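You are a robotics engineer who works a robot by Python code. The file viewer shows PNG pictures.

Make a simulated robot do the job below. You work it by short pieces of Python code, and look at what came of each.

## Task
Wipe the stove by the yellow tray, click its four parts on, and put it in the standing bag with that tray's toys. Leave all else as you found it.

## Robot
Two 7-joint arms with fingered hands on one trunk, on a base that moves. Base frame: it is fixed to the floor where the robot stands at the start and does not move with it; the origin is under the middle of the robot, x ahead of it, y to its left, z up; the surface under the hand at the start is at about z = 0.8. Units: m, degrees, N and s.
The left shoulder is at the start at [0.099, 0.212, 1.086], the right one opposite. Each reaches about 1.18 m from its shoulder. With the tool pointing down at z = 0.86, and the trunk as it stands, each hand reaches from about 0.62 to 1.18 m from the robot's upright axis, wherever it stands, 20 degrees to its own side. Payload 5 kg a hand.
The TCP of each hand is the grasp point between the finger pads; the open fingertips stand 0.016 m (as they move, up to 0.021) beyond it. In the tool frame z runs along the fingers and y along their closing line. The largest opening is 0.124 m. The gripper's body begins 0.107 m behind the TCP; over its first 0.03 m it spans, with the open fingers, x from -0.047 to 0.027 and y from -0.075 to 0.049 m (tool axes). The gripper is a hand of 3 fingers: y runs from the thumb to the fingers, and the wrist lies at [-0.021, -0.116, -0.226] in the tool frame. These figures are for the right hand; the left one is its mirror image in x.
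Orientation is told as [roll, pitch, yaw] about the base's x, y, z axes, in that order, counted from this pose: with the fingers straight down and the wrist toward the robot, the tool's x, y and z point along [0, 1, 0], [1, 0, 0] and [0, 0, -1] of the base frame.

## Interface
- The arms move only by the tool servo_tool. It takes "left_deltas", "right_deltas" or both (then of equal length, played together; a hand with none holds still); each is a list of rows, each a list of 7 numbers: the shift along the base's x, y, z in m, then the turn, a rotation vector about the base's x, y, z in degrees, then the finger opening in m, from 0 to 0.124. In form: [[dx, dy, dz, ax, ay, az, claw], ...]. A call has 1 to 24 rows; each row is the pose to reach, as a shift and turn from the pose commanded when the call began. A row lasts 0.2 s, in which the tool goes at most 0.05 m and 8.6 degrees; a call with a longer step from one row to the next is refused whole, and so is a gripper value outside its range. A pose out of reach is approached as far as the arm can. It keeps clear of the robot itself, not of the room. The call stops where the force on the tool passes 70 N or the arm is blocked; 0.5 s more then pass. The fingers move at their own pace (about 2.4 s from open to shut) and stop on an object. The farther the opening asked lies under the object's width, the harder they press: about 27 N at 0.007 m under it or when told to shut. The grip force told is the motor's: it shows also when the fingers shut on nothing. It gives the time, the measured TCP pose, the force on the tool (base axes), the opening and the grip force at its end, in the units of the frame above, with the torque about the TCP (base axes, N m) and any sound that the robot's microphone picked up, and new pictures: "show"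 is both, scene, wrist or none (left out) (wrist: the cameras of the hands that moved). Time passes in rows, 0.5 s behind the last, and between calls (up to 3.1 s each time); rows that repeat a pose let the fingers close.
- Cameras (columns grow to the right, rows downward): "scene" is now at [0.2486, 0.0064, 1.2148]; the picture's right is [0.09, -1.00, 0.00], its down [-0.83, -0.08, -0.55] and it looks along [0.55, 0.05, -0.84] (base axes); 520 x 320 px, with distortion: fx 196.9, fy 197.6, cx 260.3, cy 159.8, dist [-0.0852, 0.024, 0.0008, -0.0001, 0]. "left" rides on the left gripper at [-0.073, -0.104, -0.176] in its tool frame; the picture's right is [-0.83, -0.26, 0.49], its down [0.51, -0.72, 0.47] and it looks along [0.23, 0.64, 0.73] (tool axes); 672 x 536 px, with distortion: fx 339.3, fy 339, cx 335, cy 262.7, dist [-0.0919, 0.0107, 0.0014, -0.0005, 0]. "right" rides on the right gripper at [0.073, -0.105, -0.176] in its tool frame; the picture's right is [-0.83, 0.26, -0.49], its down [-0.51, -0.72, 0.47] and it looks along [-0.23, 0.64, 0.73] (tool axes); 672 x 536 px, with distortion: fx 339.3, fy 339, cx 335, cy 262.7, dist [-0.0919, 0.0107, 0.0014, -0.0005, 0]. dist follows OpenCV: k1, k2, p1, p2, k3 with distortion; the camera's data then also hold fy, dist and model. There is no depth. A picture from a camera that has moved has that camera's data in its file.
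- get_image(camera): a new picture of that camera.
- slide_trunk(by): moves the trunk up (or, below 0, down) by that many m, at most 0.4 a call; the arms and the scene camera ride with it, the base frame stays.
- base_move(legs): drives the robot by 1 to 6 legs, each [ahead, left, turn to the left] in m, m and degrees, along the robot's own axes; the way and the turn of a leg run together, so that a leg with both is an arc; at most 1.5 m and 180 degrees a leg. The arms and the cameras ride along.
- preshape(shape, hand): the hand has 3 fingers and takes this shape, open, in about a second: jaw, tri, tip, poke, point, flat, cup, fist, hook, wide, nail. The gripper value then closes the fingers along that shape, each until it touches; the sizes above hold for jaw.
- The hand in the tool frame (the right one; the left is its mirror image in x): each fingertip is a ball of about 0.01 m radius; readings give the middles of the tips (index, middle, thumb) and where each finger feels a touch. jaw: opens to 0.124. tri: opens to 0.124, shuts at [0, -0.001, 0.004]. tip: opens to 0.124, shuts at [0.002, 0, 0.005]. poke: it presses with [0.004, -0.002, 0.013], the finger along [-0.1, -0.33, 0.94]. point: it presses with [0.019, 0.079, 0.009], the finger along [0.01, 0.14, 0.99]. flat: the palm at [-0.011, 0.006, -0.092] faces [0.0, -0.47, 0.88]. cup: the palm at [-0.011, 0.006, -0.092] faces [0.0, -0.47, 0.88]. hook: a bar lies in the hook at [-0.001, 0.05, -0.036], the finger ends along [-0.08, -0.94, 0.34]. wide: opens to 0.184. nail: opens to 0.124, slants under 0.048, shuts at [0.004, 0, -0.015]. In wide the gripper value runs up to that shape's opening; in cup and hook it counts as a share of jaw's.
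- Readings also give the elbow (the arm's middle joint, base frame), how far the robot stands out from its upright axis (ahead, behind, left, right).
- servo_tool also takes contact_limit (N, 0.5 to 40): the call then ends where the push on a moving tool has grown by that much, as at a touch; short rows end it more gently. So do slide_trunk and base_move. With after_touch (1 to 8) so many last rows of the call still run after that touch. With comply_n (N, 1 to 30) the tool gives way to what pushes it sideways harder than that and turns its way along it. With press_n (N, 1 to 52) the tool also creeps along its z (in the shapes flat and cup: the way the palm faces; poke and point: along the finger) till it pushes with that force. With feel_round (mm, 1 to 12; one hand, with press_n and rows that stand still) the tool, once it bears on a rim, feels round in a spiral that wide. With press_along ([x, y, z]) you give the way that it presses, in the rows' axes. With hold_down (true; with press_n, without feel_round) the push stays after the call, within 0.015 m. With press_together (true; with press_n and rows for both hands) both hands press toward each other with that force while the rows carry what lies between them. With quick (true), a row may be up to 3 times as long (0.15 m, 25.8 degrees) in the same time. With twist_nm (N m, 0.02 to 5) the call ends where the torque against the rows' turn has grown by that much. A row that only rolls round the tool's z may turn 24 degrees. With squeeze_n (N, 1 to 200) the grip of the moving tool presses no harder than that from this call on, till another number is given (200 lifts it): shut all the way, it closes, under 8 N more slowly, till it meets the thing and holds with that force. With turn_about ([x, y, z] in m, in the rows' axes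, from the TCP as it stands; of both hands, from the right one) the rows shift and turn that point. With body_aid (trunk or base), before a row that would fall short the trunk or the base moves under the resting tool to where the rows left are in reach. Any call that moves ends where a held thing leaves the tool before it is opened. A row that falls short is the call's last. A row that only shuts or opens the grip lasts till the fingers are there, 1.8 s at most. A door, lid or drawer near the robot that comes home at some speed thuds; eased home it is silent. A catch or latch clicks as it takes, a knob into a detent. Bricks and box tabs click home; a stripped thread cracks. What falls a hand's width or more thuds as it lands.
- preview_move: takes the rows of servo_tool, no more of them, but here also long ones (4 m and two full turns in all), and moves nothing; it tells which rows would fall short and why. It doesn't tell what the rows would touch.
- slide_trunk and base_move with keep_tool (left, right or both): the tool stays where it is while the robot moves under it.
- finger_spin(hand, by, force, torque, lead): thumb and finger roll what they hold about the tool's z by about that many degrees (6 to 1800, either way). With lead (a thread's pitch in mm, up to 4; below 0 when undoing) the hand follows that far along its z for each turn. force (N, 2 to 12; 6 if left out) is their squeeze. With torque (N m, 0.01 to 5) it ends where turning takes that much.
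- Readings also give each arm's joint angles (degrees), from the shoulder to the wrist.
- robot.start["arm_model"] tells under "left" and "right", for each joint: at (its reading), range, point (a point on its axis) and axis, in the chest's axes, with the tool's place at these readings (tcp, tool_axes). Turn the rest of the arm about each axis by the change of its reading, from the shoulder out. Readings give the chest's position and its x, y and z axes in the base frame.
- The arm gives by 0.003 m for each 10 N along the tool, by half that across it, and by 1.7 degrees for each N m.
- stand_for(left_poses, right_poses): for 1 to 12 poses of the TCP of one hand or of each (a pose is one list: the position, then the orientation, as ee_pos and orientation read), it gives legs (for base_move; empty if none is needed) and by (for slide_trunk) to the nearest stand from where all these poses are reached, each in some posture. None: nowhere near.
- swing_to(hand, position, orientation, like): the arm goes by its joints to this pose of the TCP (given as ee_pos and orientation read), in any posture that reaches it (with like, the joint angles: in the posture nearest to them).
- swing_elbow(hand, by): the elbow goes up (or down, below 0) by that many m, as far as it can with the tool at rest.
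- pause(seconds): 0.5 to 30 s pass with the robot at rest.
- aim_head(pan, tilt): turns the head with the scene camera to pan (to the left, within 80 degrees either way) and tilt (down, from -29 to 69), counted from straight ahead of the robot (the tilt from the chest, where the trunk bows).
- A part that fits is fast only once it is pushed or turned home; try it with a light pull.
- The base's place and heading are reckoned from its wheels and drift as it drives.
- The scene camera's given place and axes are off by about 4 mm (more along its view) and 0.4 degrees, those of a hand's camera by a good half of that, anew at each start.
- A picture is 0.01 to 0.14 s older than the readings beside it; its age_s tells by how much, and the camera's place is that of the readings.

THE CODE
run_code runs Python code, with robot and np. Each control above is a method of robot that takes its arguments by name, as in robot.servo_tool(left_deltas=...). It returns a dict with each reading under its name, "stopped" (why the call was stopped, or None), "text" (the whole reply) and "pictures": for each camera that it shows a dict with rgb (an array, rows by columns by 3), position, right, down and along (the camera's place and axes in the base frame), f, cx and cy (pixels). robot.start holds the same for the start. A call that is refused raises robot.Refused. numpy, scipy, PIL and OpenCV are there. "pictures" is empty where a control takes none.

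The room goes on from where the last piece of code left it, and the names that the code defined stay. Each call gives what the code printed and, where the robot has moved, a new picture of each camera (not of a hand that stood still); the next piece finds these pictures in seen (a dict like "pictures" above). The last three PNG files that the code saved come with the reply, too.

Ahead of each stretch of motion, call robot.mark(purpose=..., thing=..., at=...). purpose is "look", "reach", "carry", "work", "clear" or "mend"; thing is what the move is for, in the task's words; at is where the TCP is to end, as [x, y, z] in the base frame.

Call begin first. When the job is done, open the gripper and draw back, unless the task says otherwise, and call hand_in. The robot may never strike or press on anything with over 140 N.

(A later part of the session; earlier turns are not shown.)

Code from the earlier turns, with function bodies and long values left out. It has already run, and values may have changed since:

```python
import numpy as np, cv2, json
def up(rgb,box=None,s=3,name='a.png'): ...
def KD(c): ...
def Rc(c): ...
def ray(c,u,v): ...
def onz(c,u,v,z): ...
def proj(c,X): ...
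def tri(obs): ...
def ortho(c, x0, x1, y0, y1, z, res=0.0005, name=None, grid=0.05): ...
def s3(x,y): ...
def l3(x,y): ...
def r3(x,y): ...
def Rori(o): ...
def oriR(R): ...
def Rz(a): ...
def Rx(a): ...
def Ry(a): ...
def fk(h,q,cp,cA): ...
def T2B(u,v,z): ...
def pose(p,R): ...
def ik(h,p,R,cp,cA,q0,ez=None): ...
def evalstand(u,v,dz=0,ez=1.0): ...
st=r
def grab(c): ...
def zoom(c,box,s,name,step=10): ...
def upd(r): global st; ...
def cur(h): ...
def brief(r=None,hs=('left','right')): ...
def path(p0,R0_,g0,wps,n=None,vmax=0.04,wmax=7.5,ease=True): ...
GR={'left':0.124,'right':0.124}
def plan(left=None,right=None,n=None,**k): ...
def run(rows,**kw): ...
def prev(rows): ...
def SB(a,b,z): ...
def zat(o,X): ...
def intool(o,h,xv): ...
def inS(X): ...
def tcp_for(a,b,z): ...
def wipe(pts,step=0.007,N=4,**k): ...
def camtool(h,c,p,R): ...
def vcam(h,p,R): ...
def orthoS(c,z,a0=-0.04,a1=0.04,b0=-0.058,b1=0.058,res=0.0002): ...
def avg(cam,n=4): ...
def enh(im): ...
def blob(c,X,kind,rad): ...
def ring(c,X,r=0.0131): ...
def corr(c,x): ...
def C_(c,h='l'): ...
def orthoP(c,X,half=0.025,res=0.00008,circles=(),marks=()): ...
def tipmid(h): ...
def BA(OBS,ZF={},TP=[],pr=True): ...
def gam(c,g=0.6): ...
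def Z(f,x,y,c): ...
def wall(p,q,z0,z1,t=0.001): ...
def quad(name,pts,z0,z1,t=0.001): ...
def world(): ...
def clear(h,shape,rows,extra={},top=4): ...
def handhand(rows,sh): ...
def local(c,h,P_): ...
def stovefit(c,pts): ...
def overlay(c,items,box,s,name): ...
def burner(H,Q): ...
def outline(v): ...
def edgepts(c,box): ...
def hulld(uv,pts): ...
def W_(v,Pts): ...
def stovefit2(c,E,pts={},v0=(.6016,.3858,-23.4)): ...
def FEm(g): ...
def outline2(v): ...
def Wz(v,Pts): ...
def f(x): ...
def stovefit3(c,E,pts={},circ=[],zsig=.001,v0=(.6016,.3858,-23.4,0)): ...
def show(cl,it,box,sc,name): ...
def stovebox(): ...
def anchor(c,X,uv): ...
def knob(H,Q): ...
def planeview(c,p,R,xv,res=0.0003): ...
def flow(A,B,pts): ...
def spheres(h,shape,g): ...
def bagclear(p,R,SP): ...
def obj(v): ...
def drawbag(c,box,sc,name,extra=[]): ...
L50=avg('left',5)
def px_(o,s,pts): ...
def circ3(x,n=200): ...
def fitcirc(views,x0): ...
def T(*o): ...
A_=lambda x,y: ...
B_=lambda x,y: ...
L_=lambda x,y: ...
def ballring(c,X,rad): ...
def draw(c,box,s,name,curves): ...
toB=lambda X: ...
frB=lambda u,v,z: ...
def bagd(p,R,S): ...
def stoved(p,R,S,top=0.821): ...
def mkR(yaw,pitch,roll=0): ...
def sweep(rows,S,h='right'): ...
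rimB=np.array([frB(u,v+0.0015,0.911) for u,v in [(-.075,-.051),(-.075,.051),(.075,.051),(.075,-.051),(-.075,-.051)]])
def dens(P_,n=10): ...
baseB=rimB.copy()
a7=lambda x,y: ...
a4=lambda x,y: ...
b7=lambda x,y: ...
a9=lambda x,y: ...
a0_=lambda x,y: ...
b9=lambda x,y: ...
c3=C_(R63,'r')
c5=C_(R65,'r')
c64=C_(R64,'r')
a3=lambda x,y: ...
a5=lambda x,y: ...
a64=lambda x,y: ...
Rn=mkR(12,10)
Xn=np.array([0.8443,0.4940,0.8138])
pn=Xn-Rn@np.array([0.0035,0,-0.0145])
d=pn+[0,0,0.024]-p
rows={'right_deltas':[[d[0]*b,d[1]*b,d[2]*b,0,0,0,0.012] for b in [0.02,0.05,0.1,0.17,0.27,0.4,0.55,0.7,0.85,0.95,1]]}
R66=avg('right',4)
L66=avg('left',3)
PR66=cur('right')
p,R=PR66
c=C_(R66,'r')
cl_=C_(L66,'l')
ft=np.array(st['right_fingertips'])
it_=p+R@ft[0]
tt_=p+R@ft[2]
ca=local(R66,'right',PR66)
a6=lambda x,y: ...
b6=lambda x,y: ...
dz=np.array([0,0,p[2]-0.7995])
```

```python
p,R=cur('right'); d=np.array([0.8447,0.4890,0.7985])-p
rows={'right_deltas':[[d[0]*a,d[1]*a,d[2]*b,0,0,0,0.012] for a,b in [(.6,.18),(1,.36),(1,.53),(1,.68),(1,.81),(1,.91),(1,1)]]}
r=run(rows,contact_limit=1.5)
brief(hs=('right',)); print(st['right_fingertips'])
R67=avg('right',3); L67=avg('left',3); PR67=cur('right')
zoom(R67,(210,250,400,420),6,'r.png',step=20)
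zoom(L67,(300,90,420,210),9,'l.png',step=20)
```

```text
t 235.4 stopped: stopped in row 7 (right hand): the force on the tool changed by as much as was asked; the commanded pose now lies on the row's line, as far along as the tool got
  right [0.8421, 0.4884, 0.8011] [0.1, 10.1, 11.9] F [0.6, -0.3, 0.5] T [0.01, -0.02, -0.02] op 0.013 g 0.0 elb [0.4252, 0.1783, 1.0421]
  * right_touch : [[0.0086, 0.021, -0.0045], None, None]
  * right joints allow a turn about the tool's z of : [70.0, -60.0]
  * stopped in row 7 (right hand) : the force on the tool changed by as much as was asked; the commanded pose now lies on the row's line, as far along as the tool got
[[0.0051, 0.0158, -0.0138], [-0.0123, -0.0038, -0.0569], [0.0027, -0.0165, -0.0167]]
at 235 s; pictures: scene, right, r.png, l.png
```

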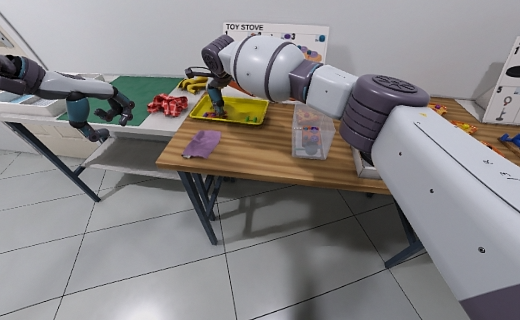

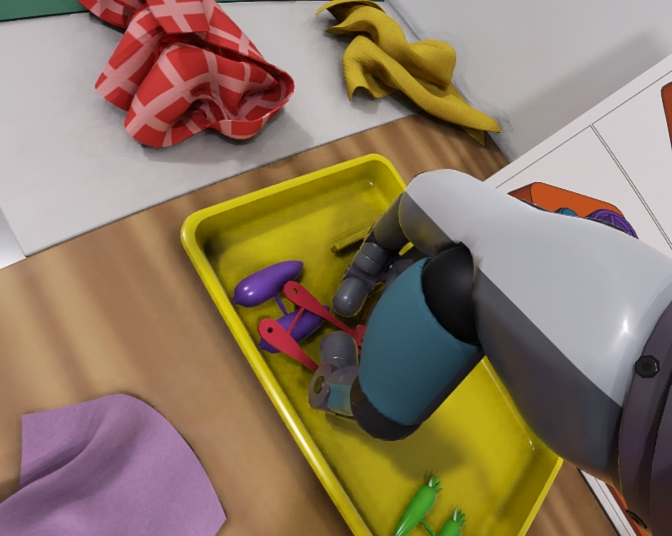

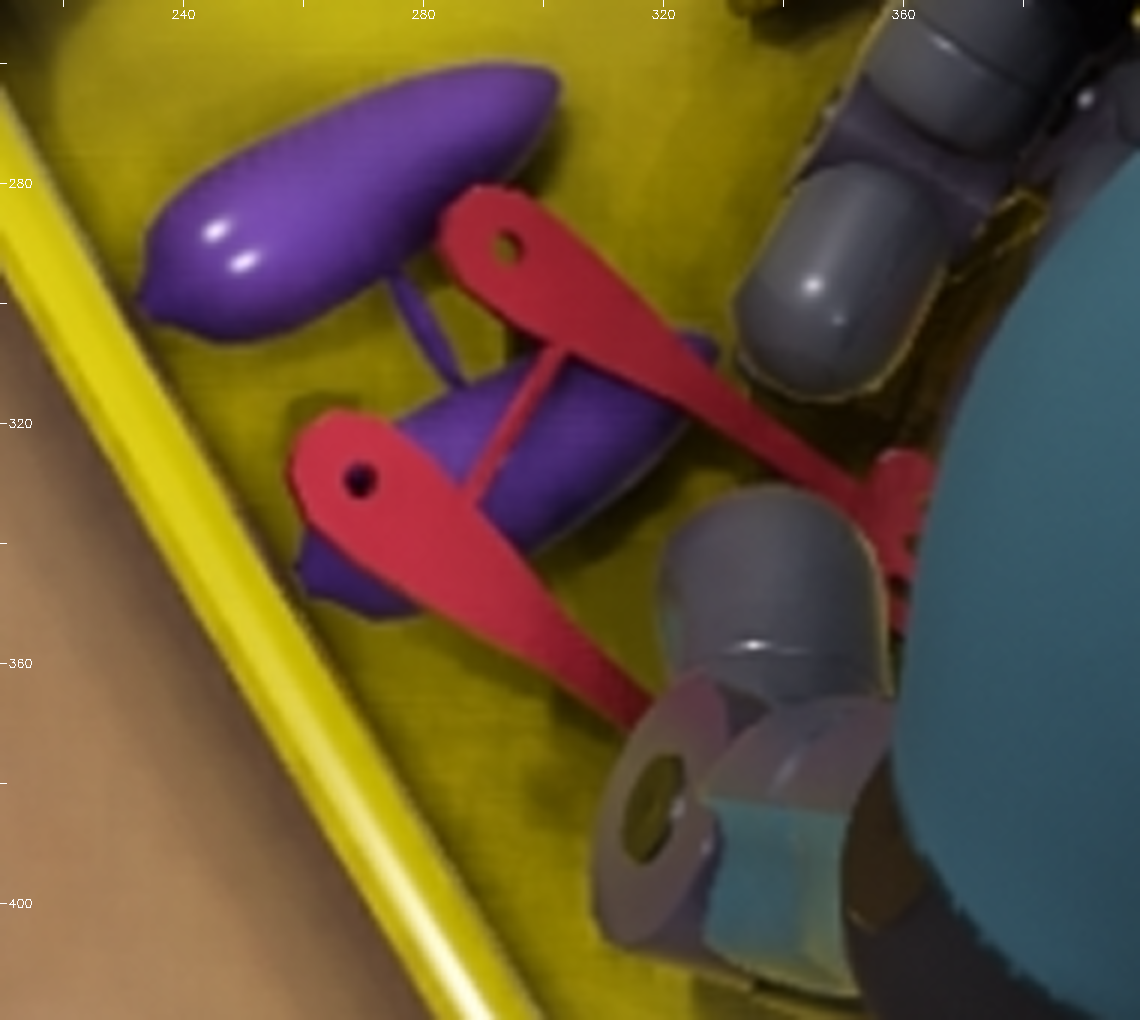

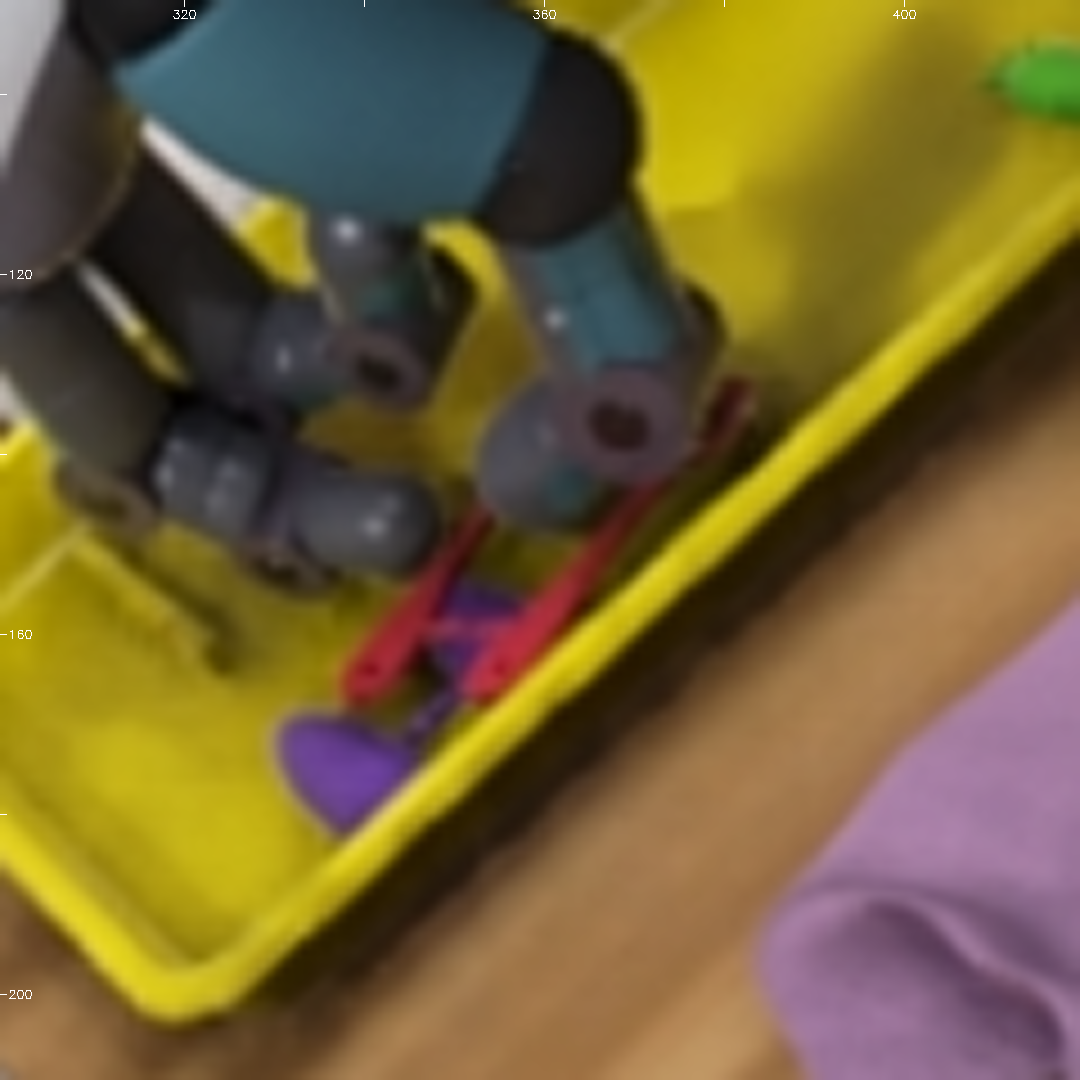

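```python
ax=Rn[:,0]*-3.5
rows={'right_deltas':[[0,0,-0.0008,*ax,0.010],[0,0,-0.0010,*ax,0.0],[0,0,-0.0010,*ax,0.0],[0,0,-0.0010,*ax,0.0]]}
r=run(rows,squeeze_n=6)
brief(hs=('right',)); print(st['right_fingertips'])
R68=avg('right',3); L68=avg('left',3); PR68=cur('right')
zoom(R68,(210,250,400,420),6,'r.png',step=20)
zoom(L68,(300,90,420,210),9,'l.png',step=20)
```

```text
t 237.5 stopped: None
  right [0.8429, 0.4881, 0.8004] [0.1, 6.4, 11.8] F [-0.7, -1.0, 1.2] T [0.03, 0.03, -0.05] op 0.001 g 4.9 elb [0.4202, 0.1645, 1.0392]
  * left_mean force : [0.2, 0.25, -0.06]
  * right_mean force : [0.01, -0.27, 1.29]
  * right_touch : [[0.006, 0.0027, -0.0095], None, [0.0021, -0.0028, -0.0093]]
  * right joints allow a turn about the tool's z of : [70.0, -60.0]
[[0.0064, 0.0102, -0.0147], [-0.0126, -0.0054, -0.0655], [0.0035, -0.011, -0.017]]
at 237 s; pictures: scene, right, r.png, l.png
```

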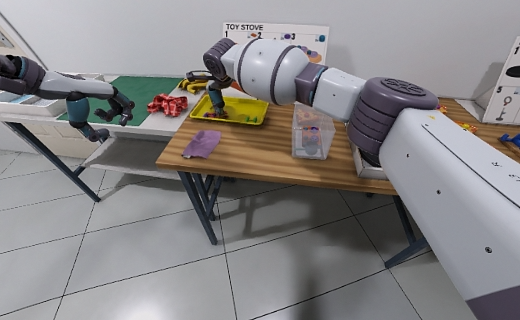

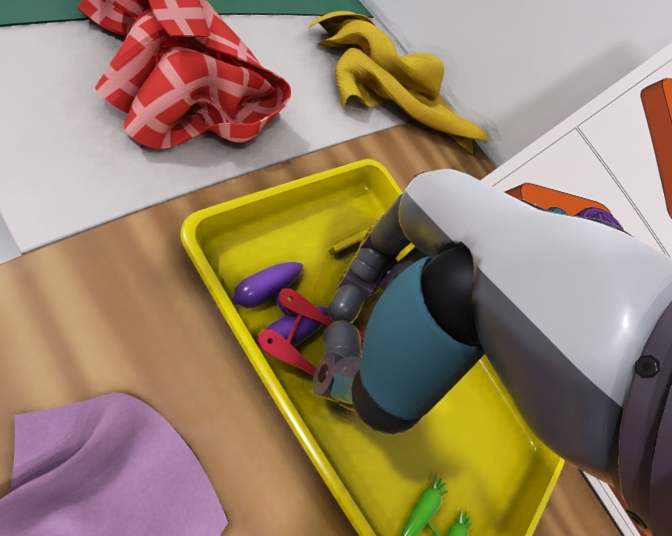

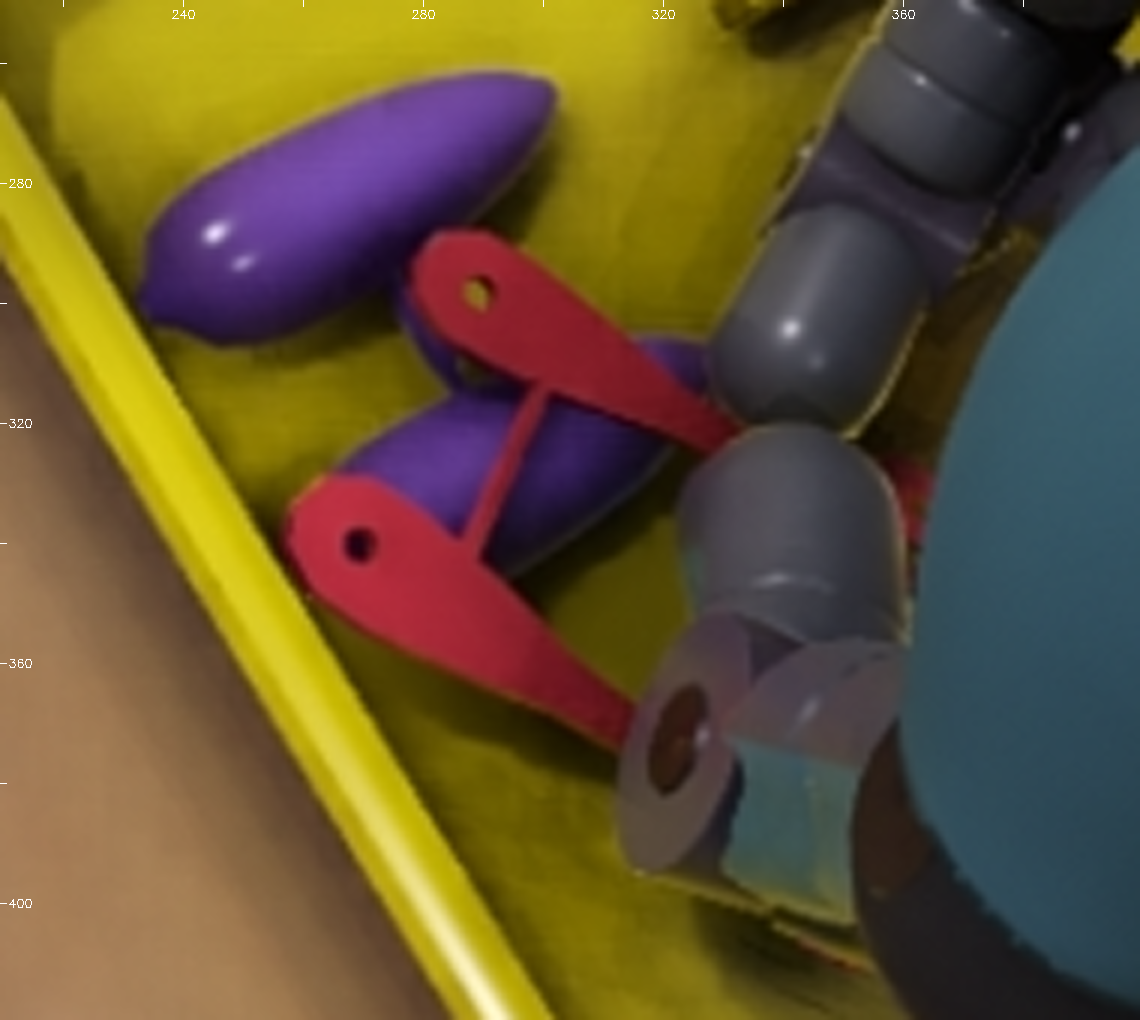

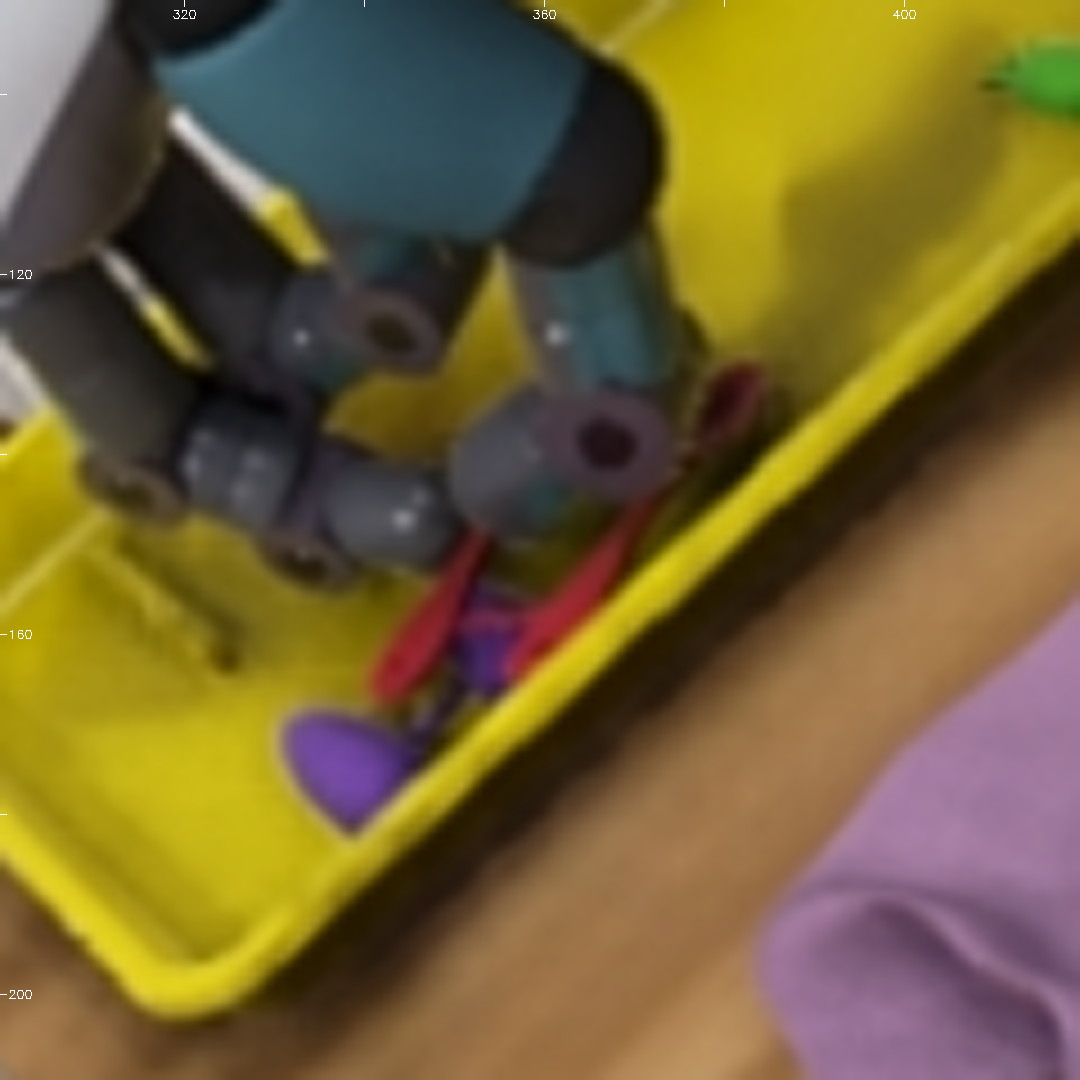

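```python
robot.mark(purpose="carry",thing="toy spatula and spoon into the standing bag",at=[0.65,0.20,0.83])
r=run({'right_deltas':[[min(z,0.01)*0.2,0,z,0,0,0,0.0] for z in [0.003,0.008,0.015,0.023,0.031,0.039,0.046]]})
brief(hs=('right',)); print(st['right_fingertips'])
R69=avg('right',3); L69=avg('left',3); PR69=cur('right')
zoom(R69,(210,250,400,440),6,'r.png',step=20)
zoom(L69,(280,60,420,200),8,'l.png',step=20)
```

```text
t 239.3 stopped: None
  right [0.8452, 0.4894, 0.8462] [0.1, 6.4, 11.9] F [-0.6, 0.0, 0.6] T [0.04, -0.02, -0.01] op 0.0001 g 6.3 elb [0.4222, 0.1643, 1.0599]
  * right_touch : [[0.0057, 0.0011, -0.0108], None, [0.006, -0.0033, -0.0078]]
  * right joints allow a turn about the tool's z of : [70.0, -60.0]
[[0.0057, 0.0083, -0.0153], [-0.0132, -0.0032, -0.0707], [0.0029, -0.0103, -0.0166]]
at 239 s; pictures: scene, right, r.png, l.png
```

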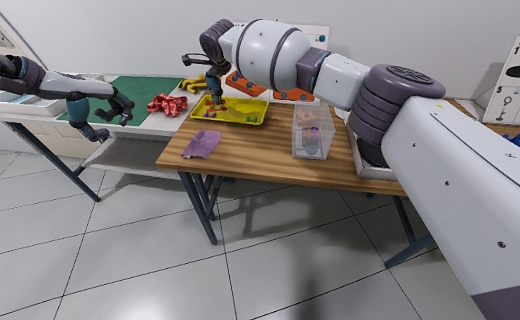

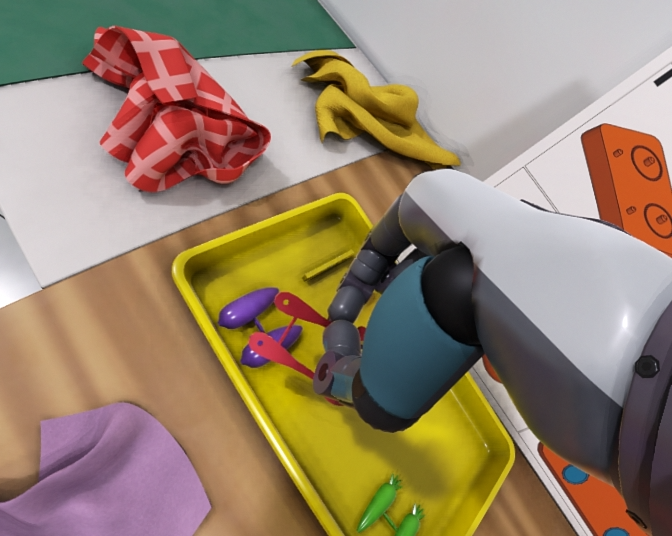

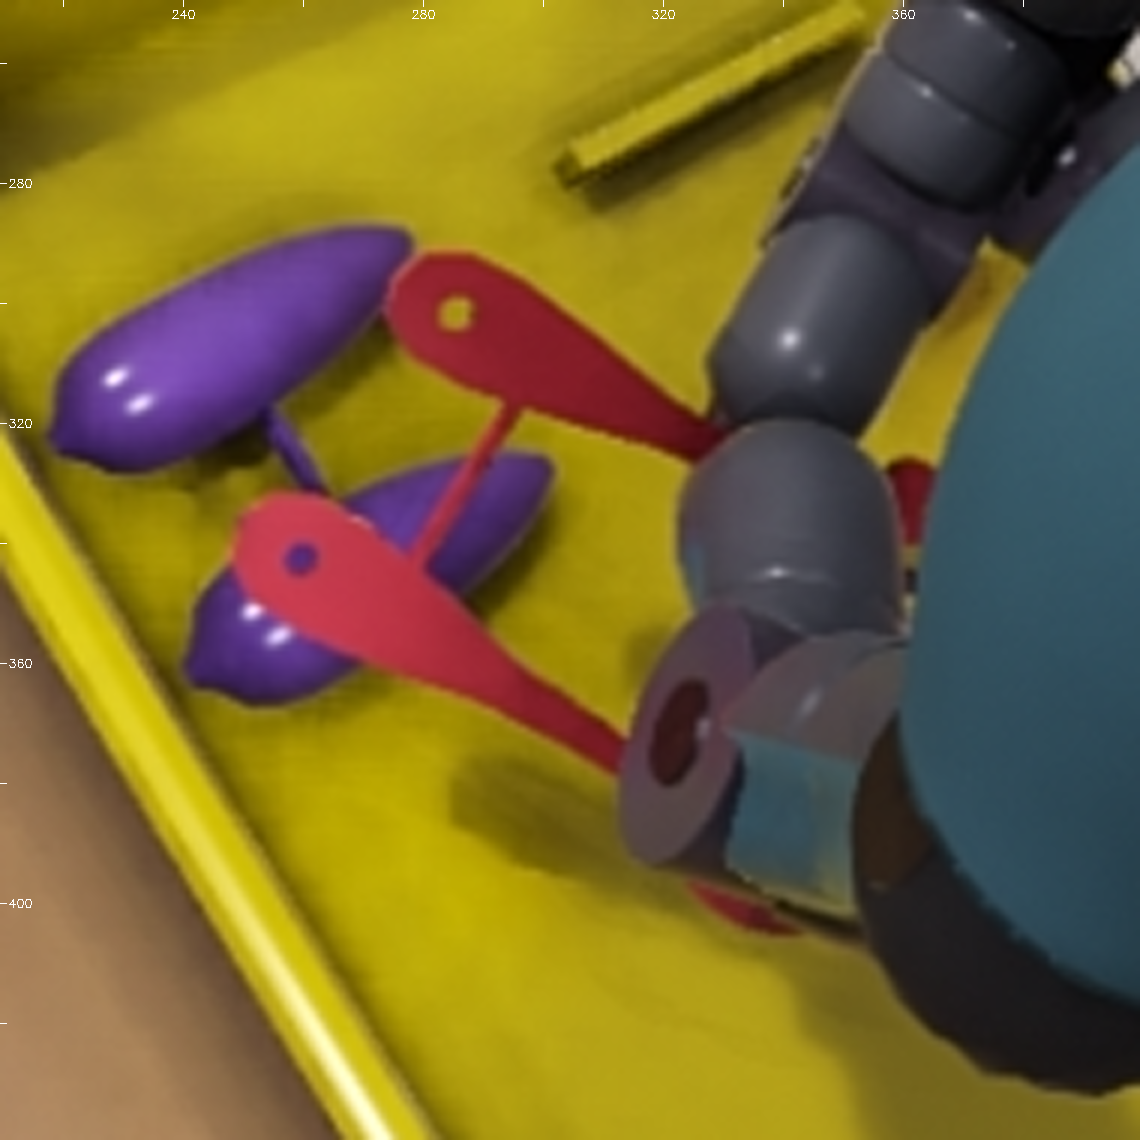

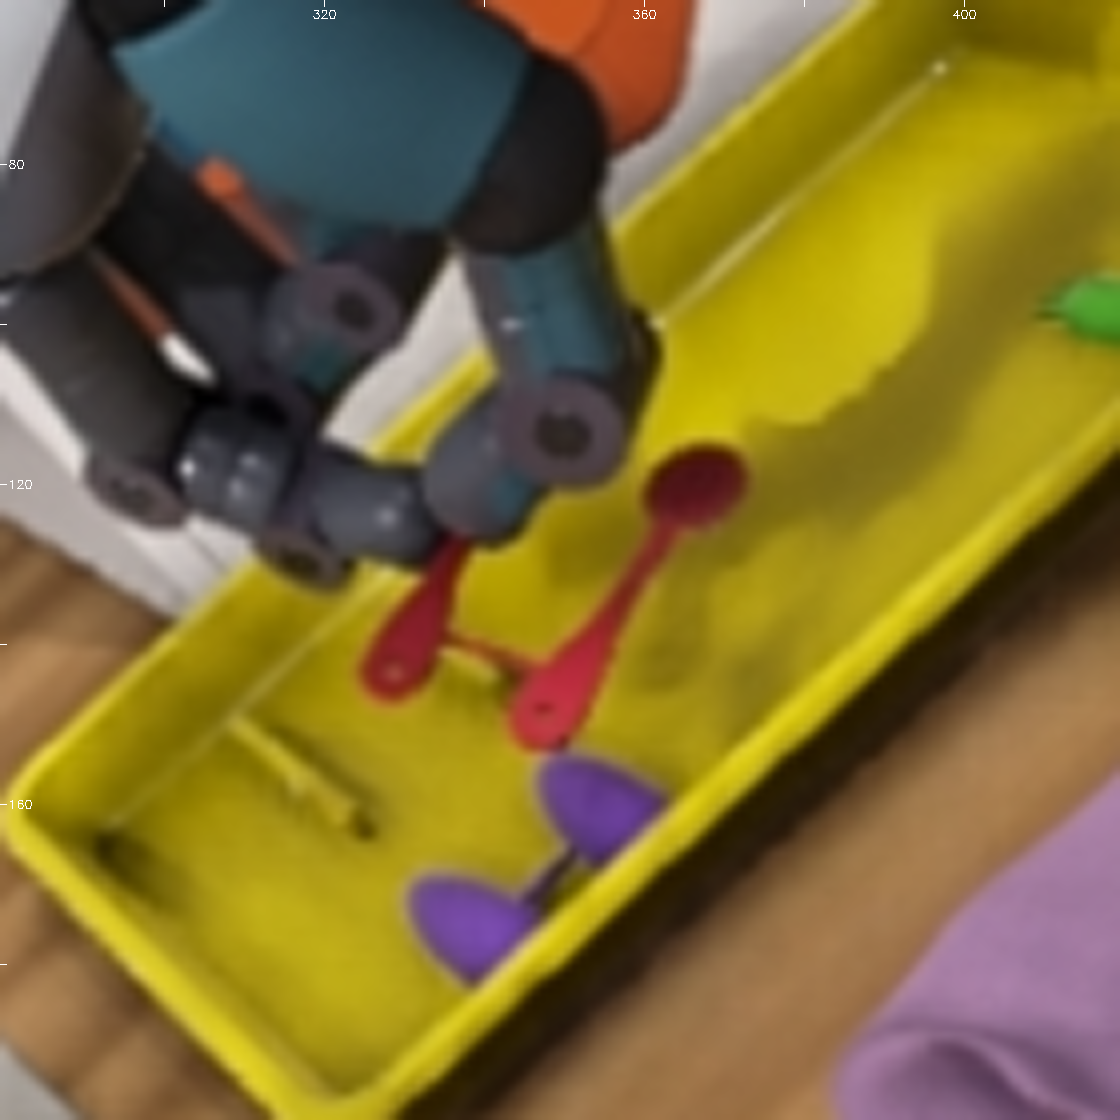

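```python
p,R=PR69; c=C_(R69,'r'); cl_=C_(L69,'l')
a6=lambda x,y:(c,(210,250),6,x,y); b6=lambda x,y:(cl_,(280,60),8,x,y)
UT=[]
for nm,o in [('hole',(a6(455,313),b6(395,672))),('hole2',(a6(300,558),b6(544,708))),('IP face',(a6(680,733),b6(563,433)))]:
    X,e=T(*o); print(nm,X,e,R.T@(X-p)); UT.append(R.T@(X-p))
def onplane(c,uv,p,R,x):
    d=ray(c,*uv); d=np.ravel(d); o=R.T@(c['position']-p); dd=R.T@d; return o+dd*(x-o[0])/dd[0]
for nm,xy,x in [('IP',(563,433),0.015),('DIP',(302,557),0.016),('PIP',(130,490),0.02),('bowl',(697,487),-0.018)]:
    print(nm,onplane(cl_,px_((280,60),8,[xy])[0],p,R,x))
p6,R6=PR66; cl6=C_(L66,'l')
for nm,xy,x in [('IP',(560,402),0.015),('DIP',(215,562),0.016),('PIP',(35,497),0.02)]:
    print('op .013',nm,onplane(cl6,px_((300,80),9,[xy])[0],p6,R6,x))
R70=avg('right',3); print(np.abs(R70['rgb'][290:390,240:330].astype(float)-R69['rgb'][290:390,240:330]).mean())
zoom(R70,(210,250,400,440),6,'r.png',step=20)
```

```text
hole [0.8338 0.5291 0.8569] [0.0012, 0.0012] [ 0.0412 -0.0042 -0.0103]
hole2 [0.8092 0.5249 0.846 ] [0.0016, 0.0016] [ 0.0422 -0.0277  0.0034]
IP face [0.8085 0.4935 0.8751] [0.0016, 0.0016] [ 0.0116 -0.0381 -0.0248]
Traceback (most recent call last):
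  File "code127", line 9, in <module>
    print(nm,onplane(cl_,px_((280,60),8,[xy])[0],p,R,x))
             ~~~~~~~^^^^^^^^^^^^^^^^^^^^^^^^^^^^^^^^^^^
  File "code127", line 7, in onplane
    d=ray(c,*uv); d=np.ravel(d); o=R.T@(c['position']-p); dd=R.T@d; return o+dd*(x-o[0])/dd[0]
                                                             ~~~^~
ValueError: matmul: Input operand 1 has a mismatch in its core dimension 0, with gufunc signature (n?,k),(k,m?)->(n?,m?) (size 6 is different from 3)
at 239 s; pictures: none, as the robot has not moved
```

```python
def onplane(c,uv,p,R,x):
    d=onz(c,*uv,0.8)-c['position']; o=R.T@(c['position']-p); dd=R.T@d; return o+dd*(x-o[0])/dd[0]
for nm,xy,x in [('IP',(563,433),0.013),('DIP',(302,557),0.016),('PIP',(130,490),0.02),('bowl',(697,487),-0.018),('itip',(400,520),0.005),('ttip',(480,487),0.003)]:
    print(nm,onplane(cl_,px_((280,60),8,[xy])[0],p,R,x))
p6,R6=PR66; cl6=C_(L66,'l')
for nm,xy,x in [('IP',(560,402),0.013),('DIP',(215,562),0.016),('PIP',(35,497),0.02),('itip',(335,522),0.005),('ttip',(478,462),0.003)]:
    print('op .013',nm,onplane(cl6,px_((300,80),9,[xy])[0],p6,R6,x))
R70=avg('right',3); print(np.abs(R70['rgb'][290:390,240:330].astype(float)-R69['rgb'][290:390,240:330]).mean())
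zoom(R70,(210,250,400,440),6,'r.png',step=20)
```

```text
IP [ 0.013  -0.0417 -0.0264]
DIP [ 0.016   0.0231 -0.0199]
PIP [ 0.02    0.0417 -0.0457]
bowl [-0.018  -0.0298  0.0118]
itip [ 0.005   0.0095 -0.0141]
ttip [ 0.003  -0.0091 -0.0145]
op .013 IP [ 0.013  -0.05   -0.0256]
op .013 DIP [ 0.016   0.0289 -0.0204]
op .013 PIP [ 0.02    0.046  -0.0457]
op .013 itip [ 0.005   0.0132 -0.0129]
op .013 ttip [ 0.003  -0.0187 -0.0137]
1.2565555555555556
at 239 s; pictures: r.png
```

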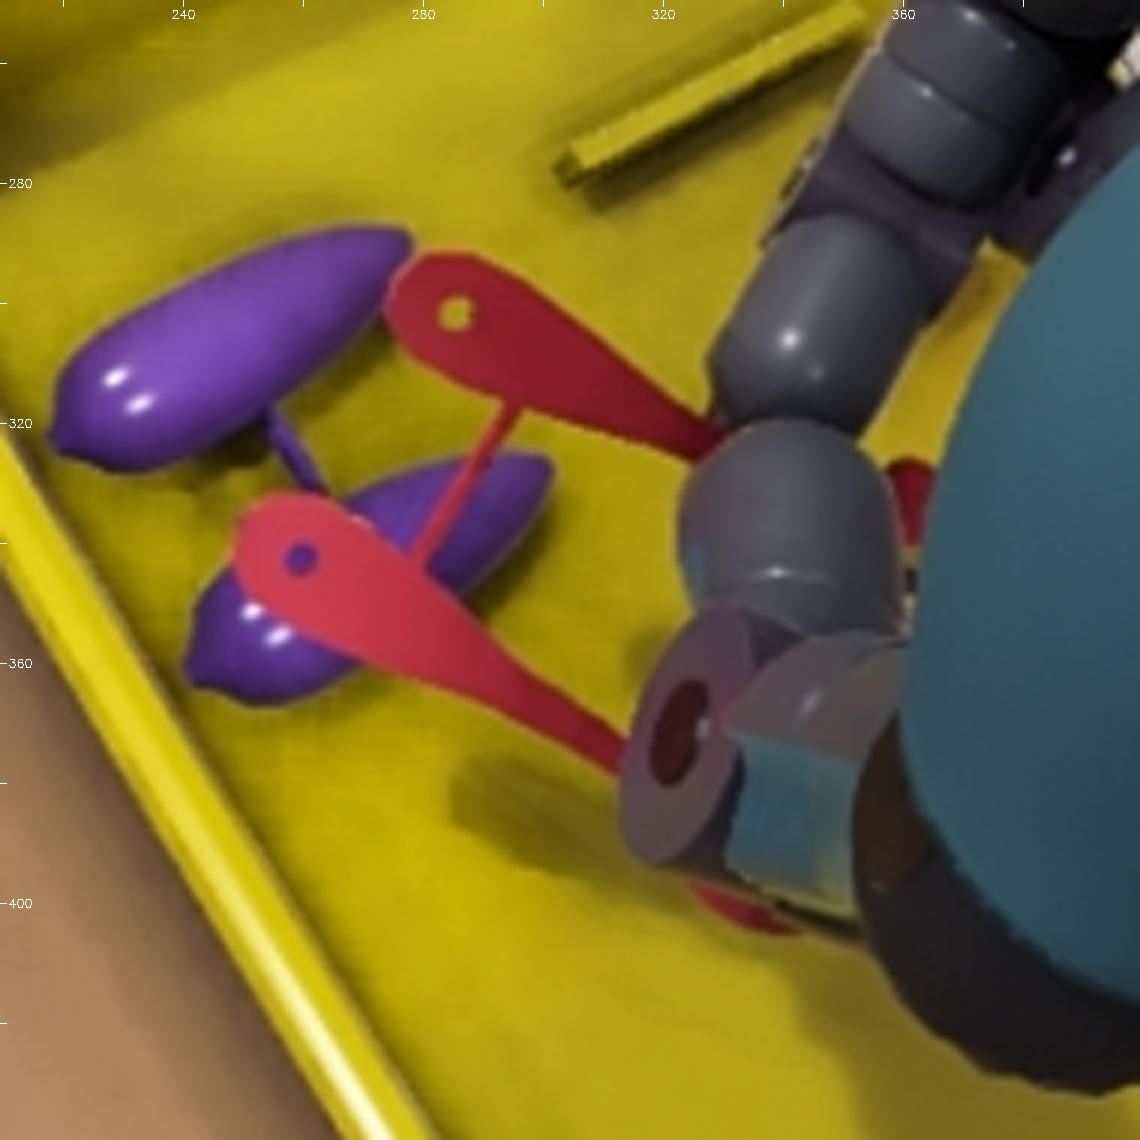

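```python
def nailS(g):
    k=g/2
    S=[(np.array([0.003,-0.0105-k,-0.0155]),0.0115,'ttip'),(np.array([0.006,-0.0415-k,-0.026]),0.0125,'tIP'),(np.array([-0.005,-0.0415-k,-0.026]),0.0125,'tIP'),
       (np.array([0.005,0.0095+k,-0.014]),0.0105,'itip'),(np.array([0.006,0.024+k,-0.0205]),0.0115,'iDIP'),(np.array([0.0095,0.043+0.7*k,-0.046]),0.013,'iPIP')]
    return S+[s for s in spheres('right','nail',g) if s[2] not in('ttip','tIP','itip','iDIP','iPIP')]
UTS=[(np.array([0.0425,-0.004,-0.010]),0.0065,'h1'),(np.array([0.043,-0.028,0.003]),0.0065,'h2'),(np.array([-0.02,-0.030,0.011]),0.010,'bowl'),(np.array([-0.021,0.004,-0.006]),0.009,'head'),(np.array([-0.021,-0.004,-0.002]),0.009,'head')]
S_=nailS(0.012)+UTS
Rin=mkR(-15.3,0); pin=frB(0.003,-0.0085,0.846)
print(bagd(pin,Rin,S_)[:6], stoved(pin,Rin,S_)[:3])
rows=plan(right=[(np.array([0.815,0.45,0.915]),mkR(6,5),0.0),(np.array([0.72,0.32,0.96]),mkR(-7,2),0.0),(np.r_[pin[:2],0.946],Rin,0.0)],vmax=0.033)
sw=sweep(rows,S_); print(sw); prev(rows)
if min(sw)[0]>0.012:
    r=run(rows)
    brief(hs=('right',))
    R71=avg('right',3); PR71=cur('right'); c=C_(R71,'r'); p,R=PR71
    draw(c,(150,180,480,520),3,'r.png',[(dens(rimB),'red'),(dens(baseB),'blue')]+[(p+R@q,'white') for q,_,_ in UTS])
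```

```text
[(np.float64(0.010500000000000011), 'mPIP'), (np.float64(0.011000000000000005), 'bowl'), (np.float64(0.011000000000000012), 'head'), (np.float64(0.011000000000000015), 'head'), (np.float64(0.011499999999999996), 'h2'), (np.float64(0.011799999999999962), 'iPIP')] [(np.float64(0.004000000000000012), 'bowl'), (np.float64(0.008000000000000016), 'head'), (np.float64(0.012046809486927433), 'head')]
[(0.2225, 'wrist'), (0.22, 'bowl'), (0.2023, 'bowl'), (0.1819, 'bowl'), (0.1585, 'bowl'), (0.1335, 'bowl'), (0.1079, 'bowl'), (0.0828, 'bowl'), (0.0594, 'bowl'), (0.0389, 'bowl'), (0.0269, 'bowl'), (0.0314, 'bowl'), (0.0337, 'h2'), (0.0281, 'h2'), (0.0211, 'bowl')]
15 rows: every row is in reach
right fingertips at the last pose, as now bent (base frame): [[0.64, 0.196, 0.961], [0.625, 0.181, 1.017], [0.622, 0.198, 0.963]]
t 242.7 stopped: None
  right [0.6319, 0.1927, 0.9462] [-0.3, 0.2, -15.2] F [0.8, 0.2, 0.3] T [-0.01, 0.0, -0.01] op 0.0001 g 6.1 elb [0.2284, -0.1261, 1.106]
  * right_touch : [[0.0064, 0.0006, -0.011], None, [0.0061, -0.0024, -0.0077]]
  * right joints allow a turn about the tool's z of : [130.0, -220.0]
at 243 s; pictures: scene, right, r.png
```

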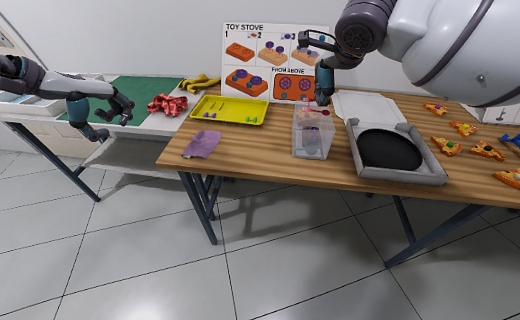

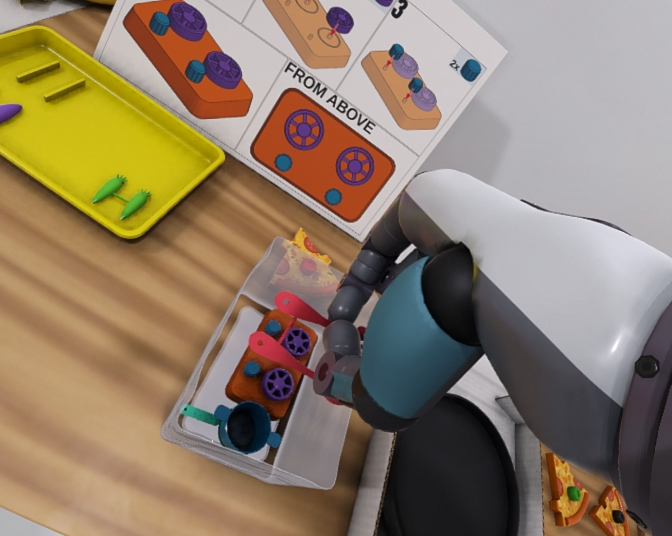

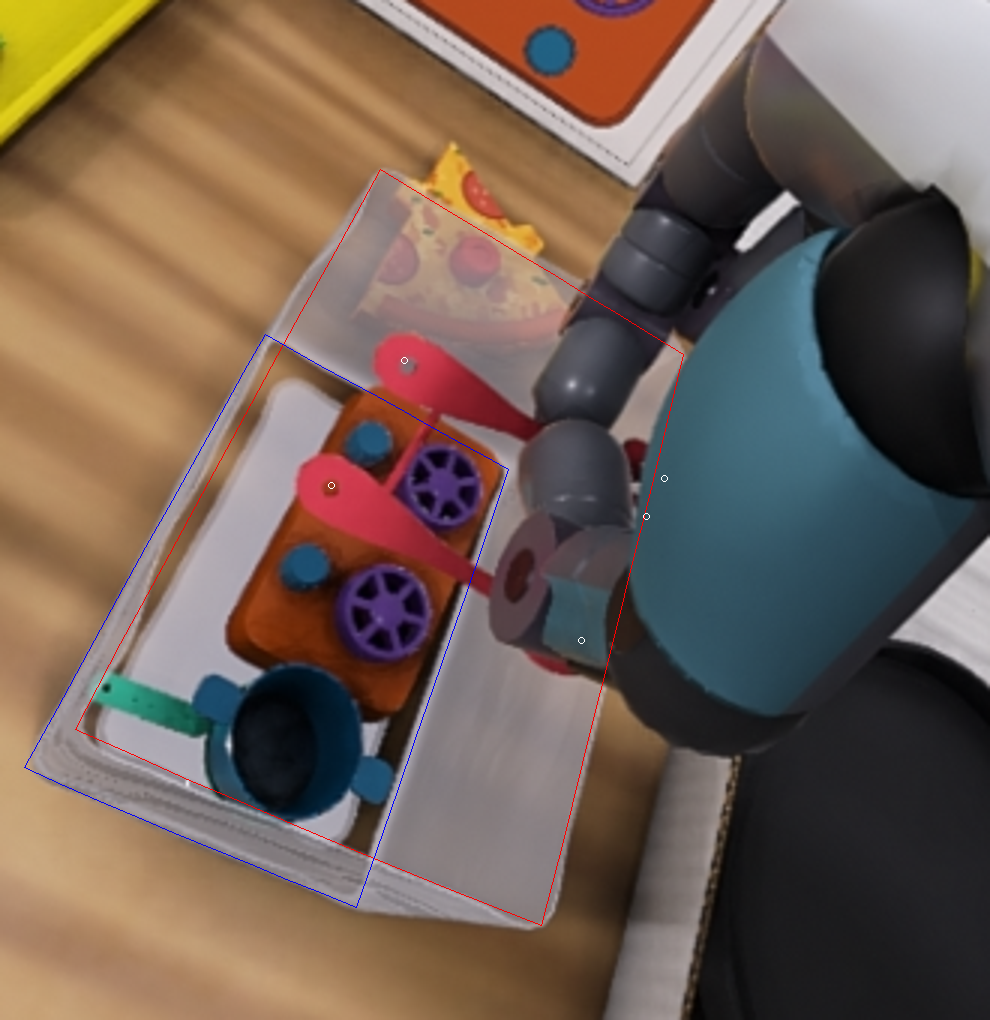

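```python
Rin=mkR(-15.3,-9); pin=frB(0.013,-0.0085,0.845)
print(bagd(pin,Rin,S_)[:5], stoved(pin,Rin,S_)[:3])
rows=plan(right=[(np.r_[pin[:2],0.905],Rin,0.0),(np.r_[pin[:2],0.862],Rin,0.0)],n=7)
print(sweep(rows,S_))
r=run(rows)
rows={'right_deltas':[[0,0,-z,0,0,0,0.0] for z in [0.005,0.010,0.014,0.017]]}
r=run(rows,contact_limit=1.5)
brief(hs=('right',))
R72=avg('right',3)
zoom(R72,(150,150,500,500),3,'r.png',step=50)
```

```text
[(np.float64(0.00957709571576004), 'iPIP'), (np.float64(0.010499999999999994), 'mPIP'), (np.float64(0.010999999999999984), 'head'), (np.float64(0.010999999999999987), 'bowl'), (np.float64(0.01099999999999999), 'head')] [(np.float64(-0.006710848144547945), 'bowl'), (np.float64(0.006548350153845459), 'head'), (np.float64(0.013026763733398243), 'head')]
[(0.0162, 'bowl'), (0.0109, 'bowl'), (0.011, 'bowl'), (0.011, 'bowl'), (0.011, 'bowl'), (0.0105, 'mPIP'), (0.0098, 'iPIP')]
t 245.9 stopped: None
  right [0.6409, 0.1914, 0.846] [0.3, -8.9, -15.4] F [0.2, -0.7, 0.2] T [0.01, 0.0, 0.02] op 0.0001 g 6.5 elb [0.2116, -0.1328, 1.045]
  * right_touch : [[0.0069, 0.002, -0.0116], None, [0.0057, -0.0031, -0.0076]]
  * right joints allow a turn about the tool's z of : [100.0, -230.0]
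at 246 s; pictures: scene, right, r.png
```

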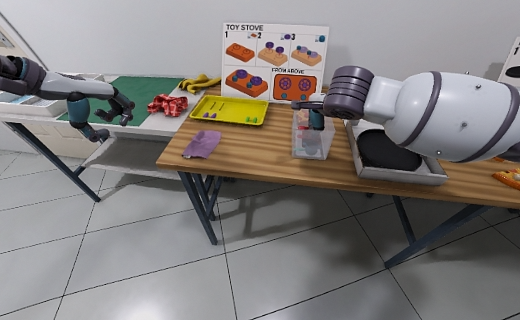

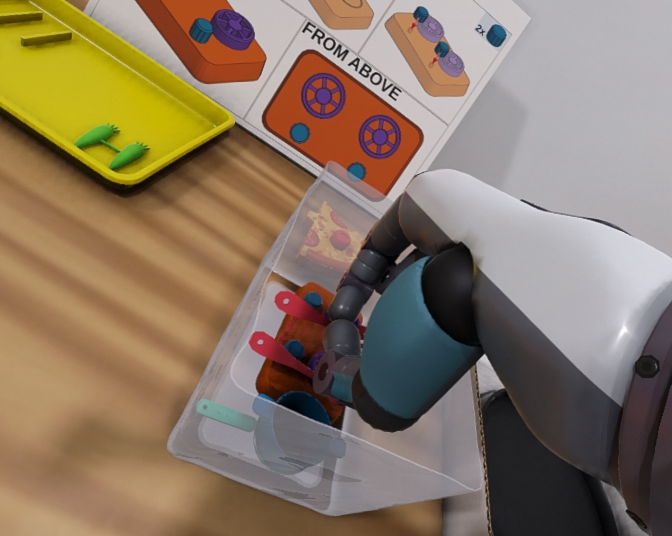

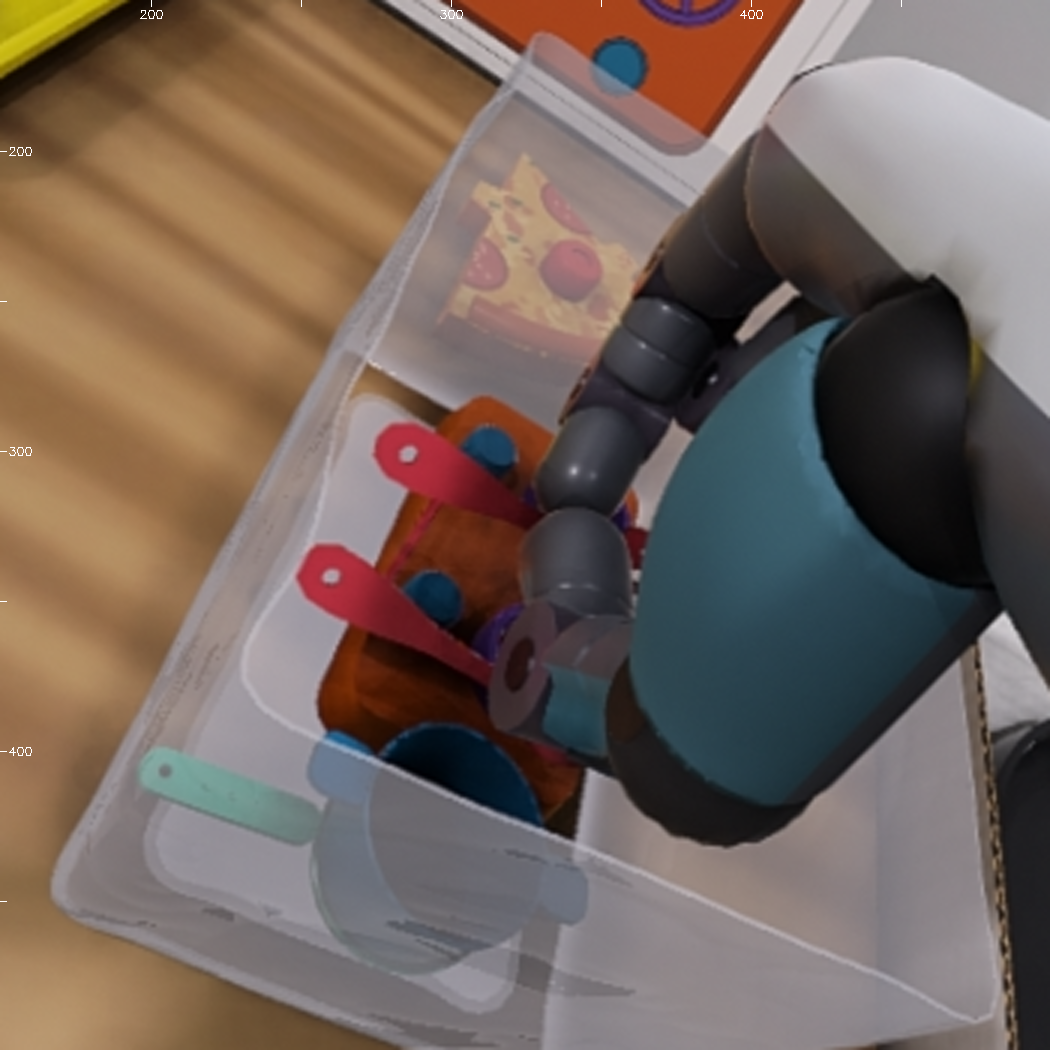

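```python
robot.mark(purpose="clear",thing="toy spatula and spoon in the standing bag",at=[0.641,0.191,0.945])
rows={'right_deltas':[[0,0,0,0,0,0,0.014]]*2+[[0,0,z,0,0,0,0.014] for z in [0.004,0.012,0.026,0.045,0.065,0.082,0.094,0.10]]}
r=run(rows)
brief(hs=('right',))
R73=avg('right',4); PR73=cur('right'); L73=avg('left',4)
zoom(R73,(150,250,400,520),4,'r.png',step=20)
zoom(L73,(300,40,500,220),6,'l.png',step=20)
c69=C_(R69,'r')
ortho(c69,0.76,0.90,0.46,0.62,0.804,res=0.00016,name='o.png',grid=0.02)
```

```text
t 249.3 stopped: None
  right [0.6388, 0.1909, 0.9457] [0.2, -9.0, -15.5] F [0.0, 0.0, -0.1] T [0.0, -0.02, 0.01] op 0.0143 g 0.0 elb [0.2149, -0.1351, 1.0986]
  * right joints allow a turn about the tool's z of : [100.0, -230.0]
at 249 s; pictures: scene, right, r.png, l.png, o.png
```

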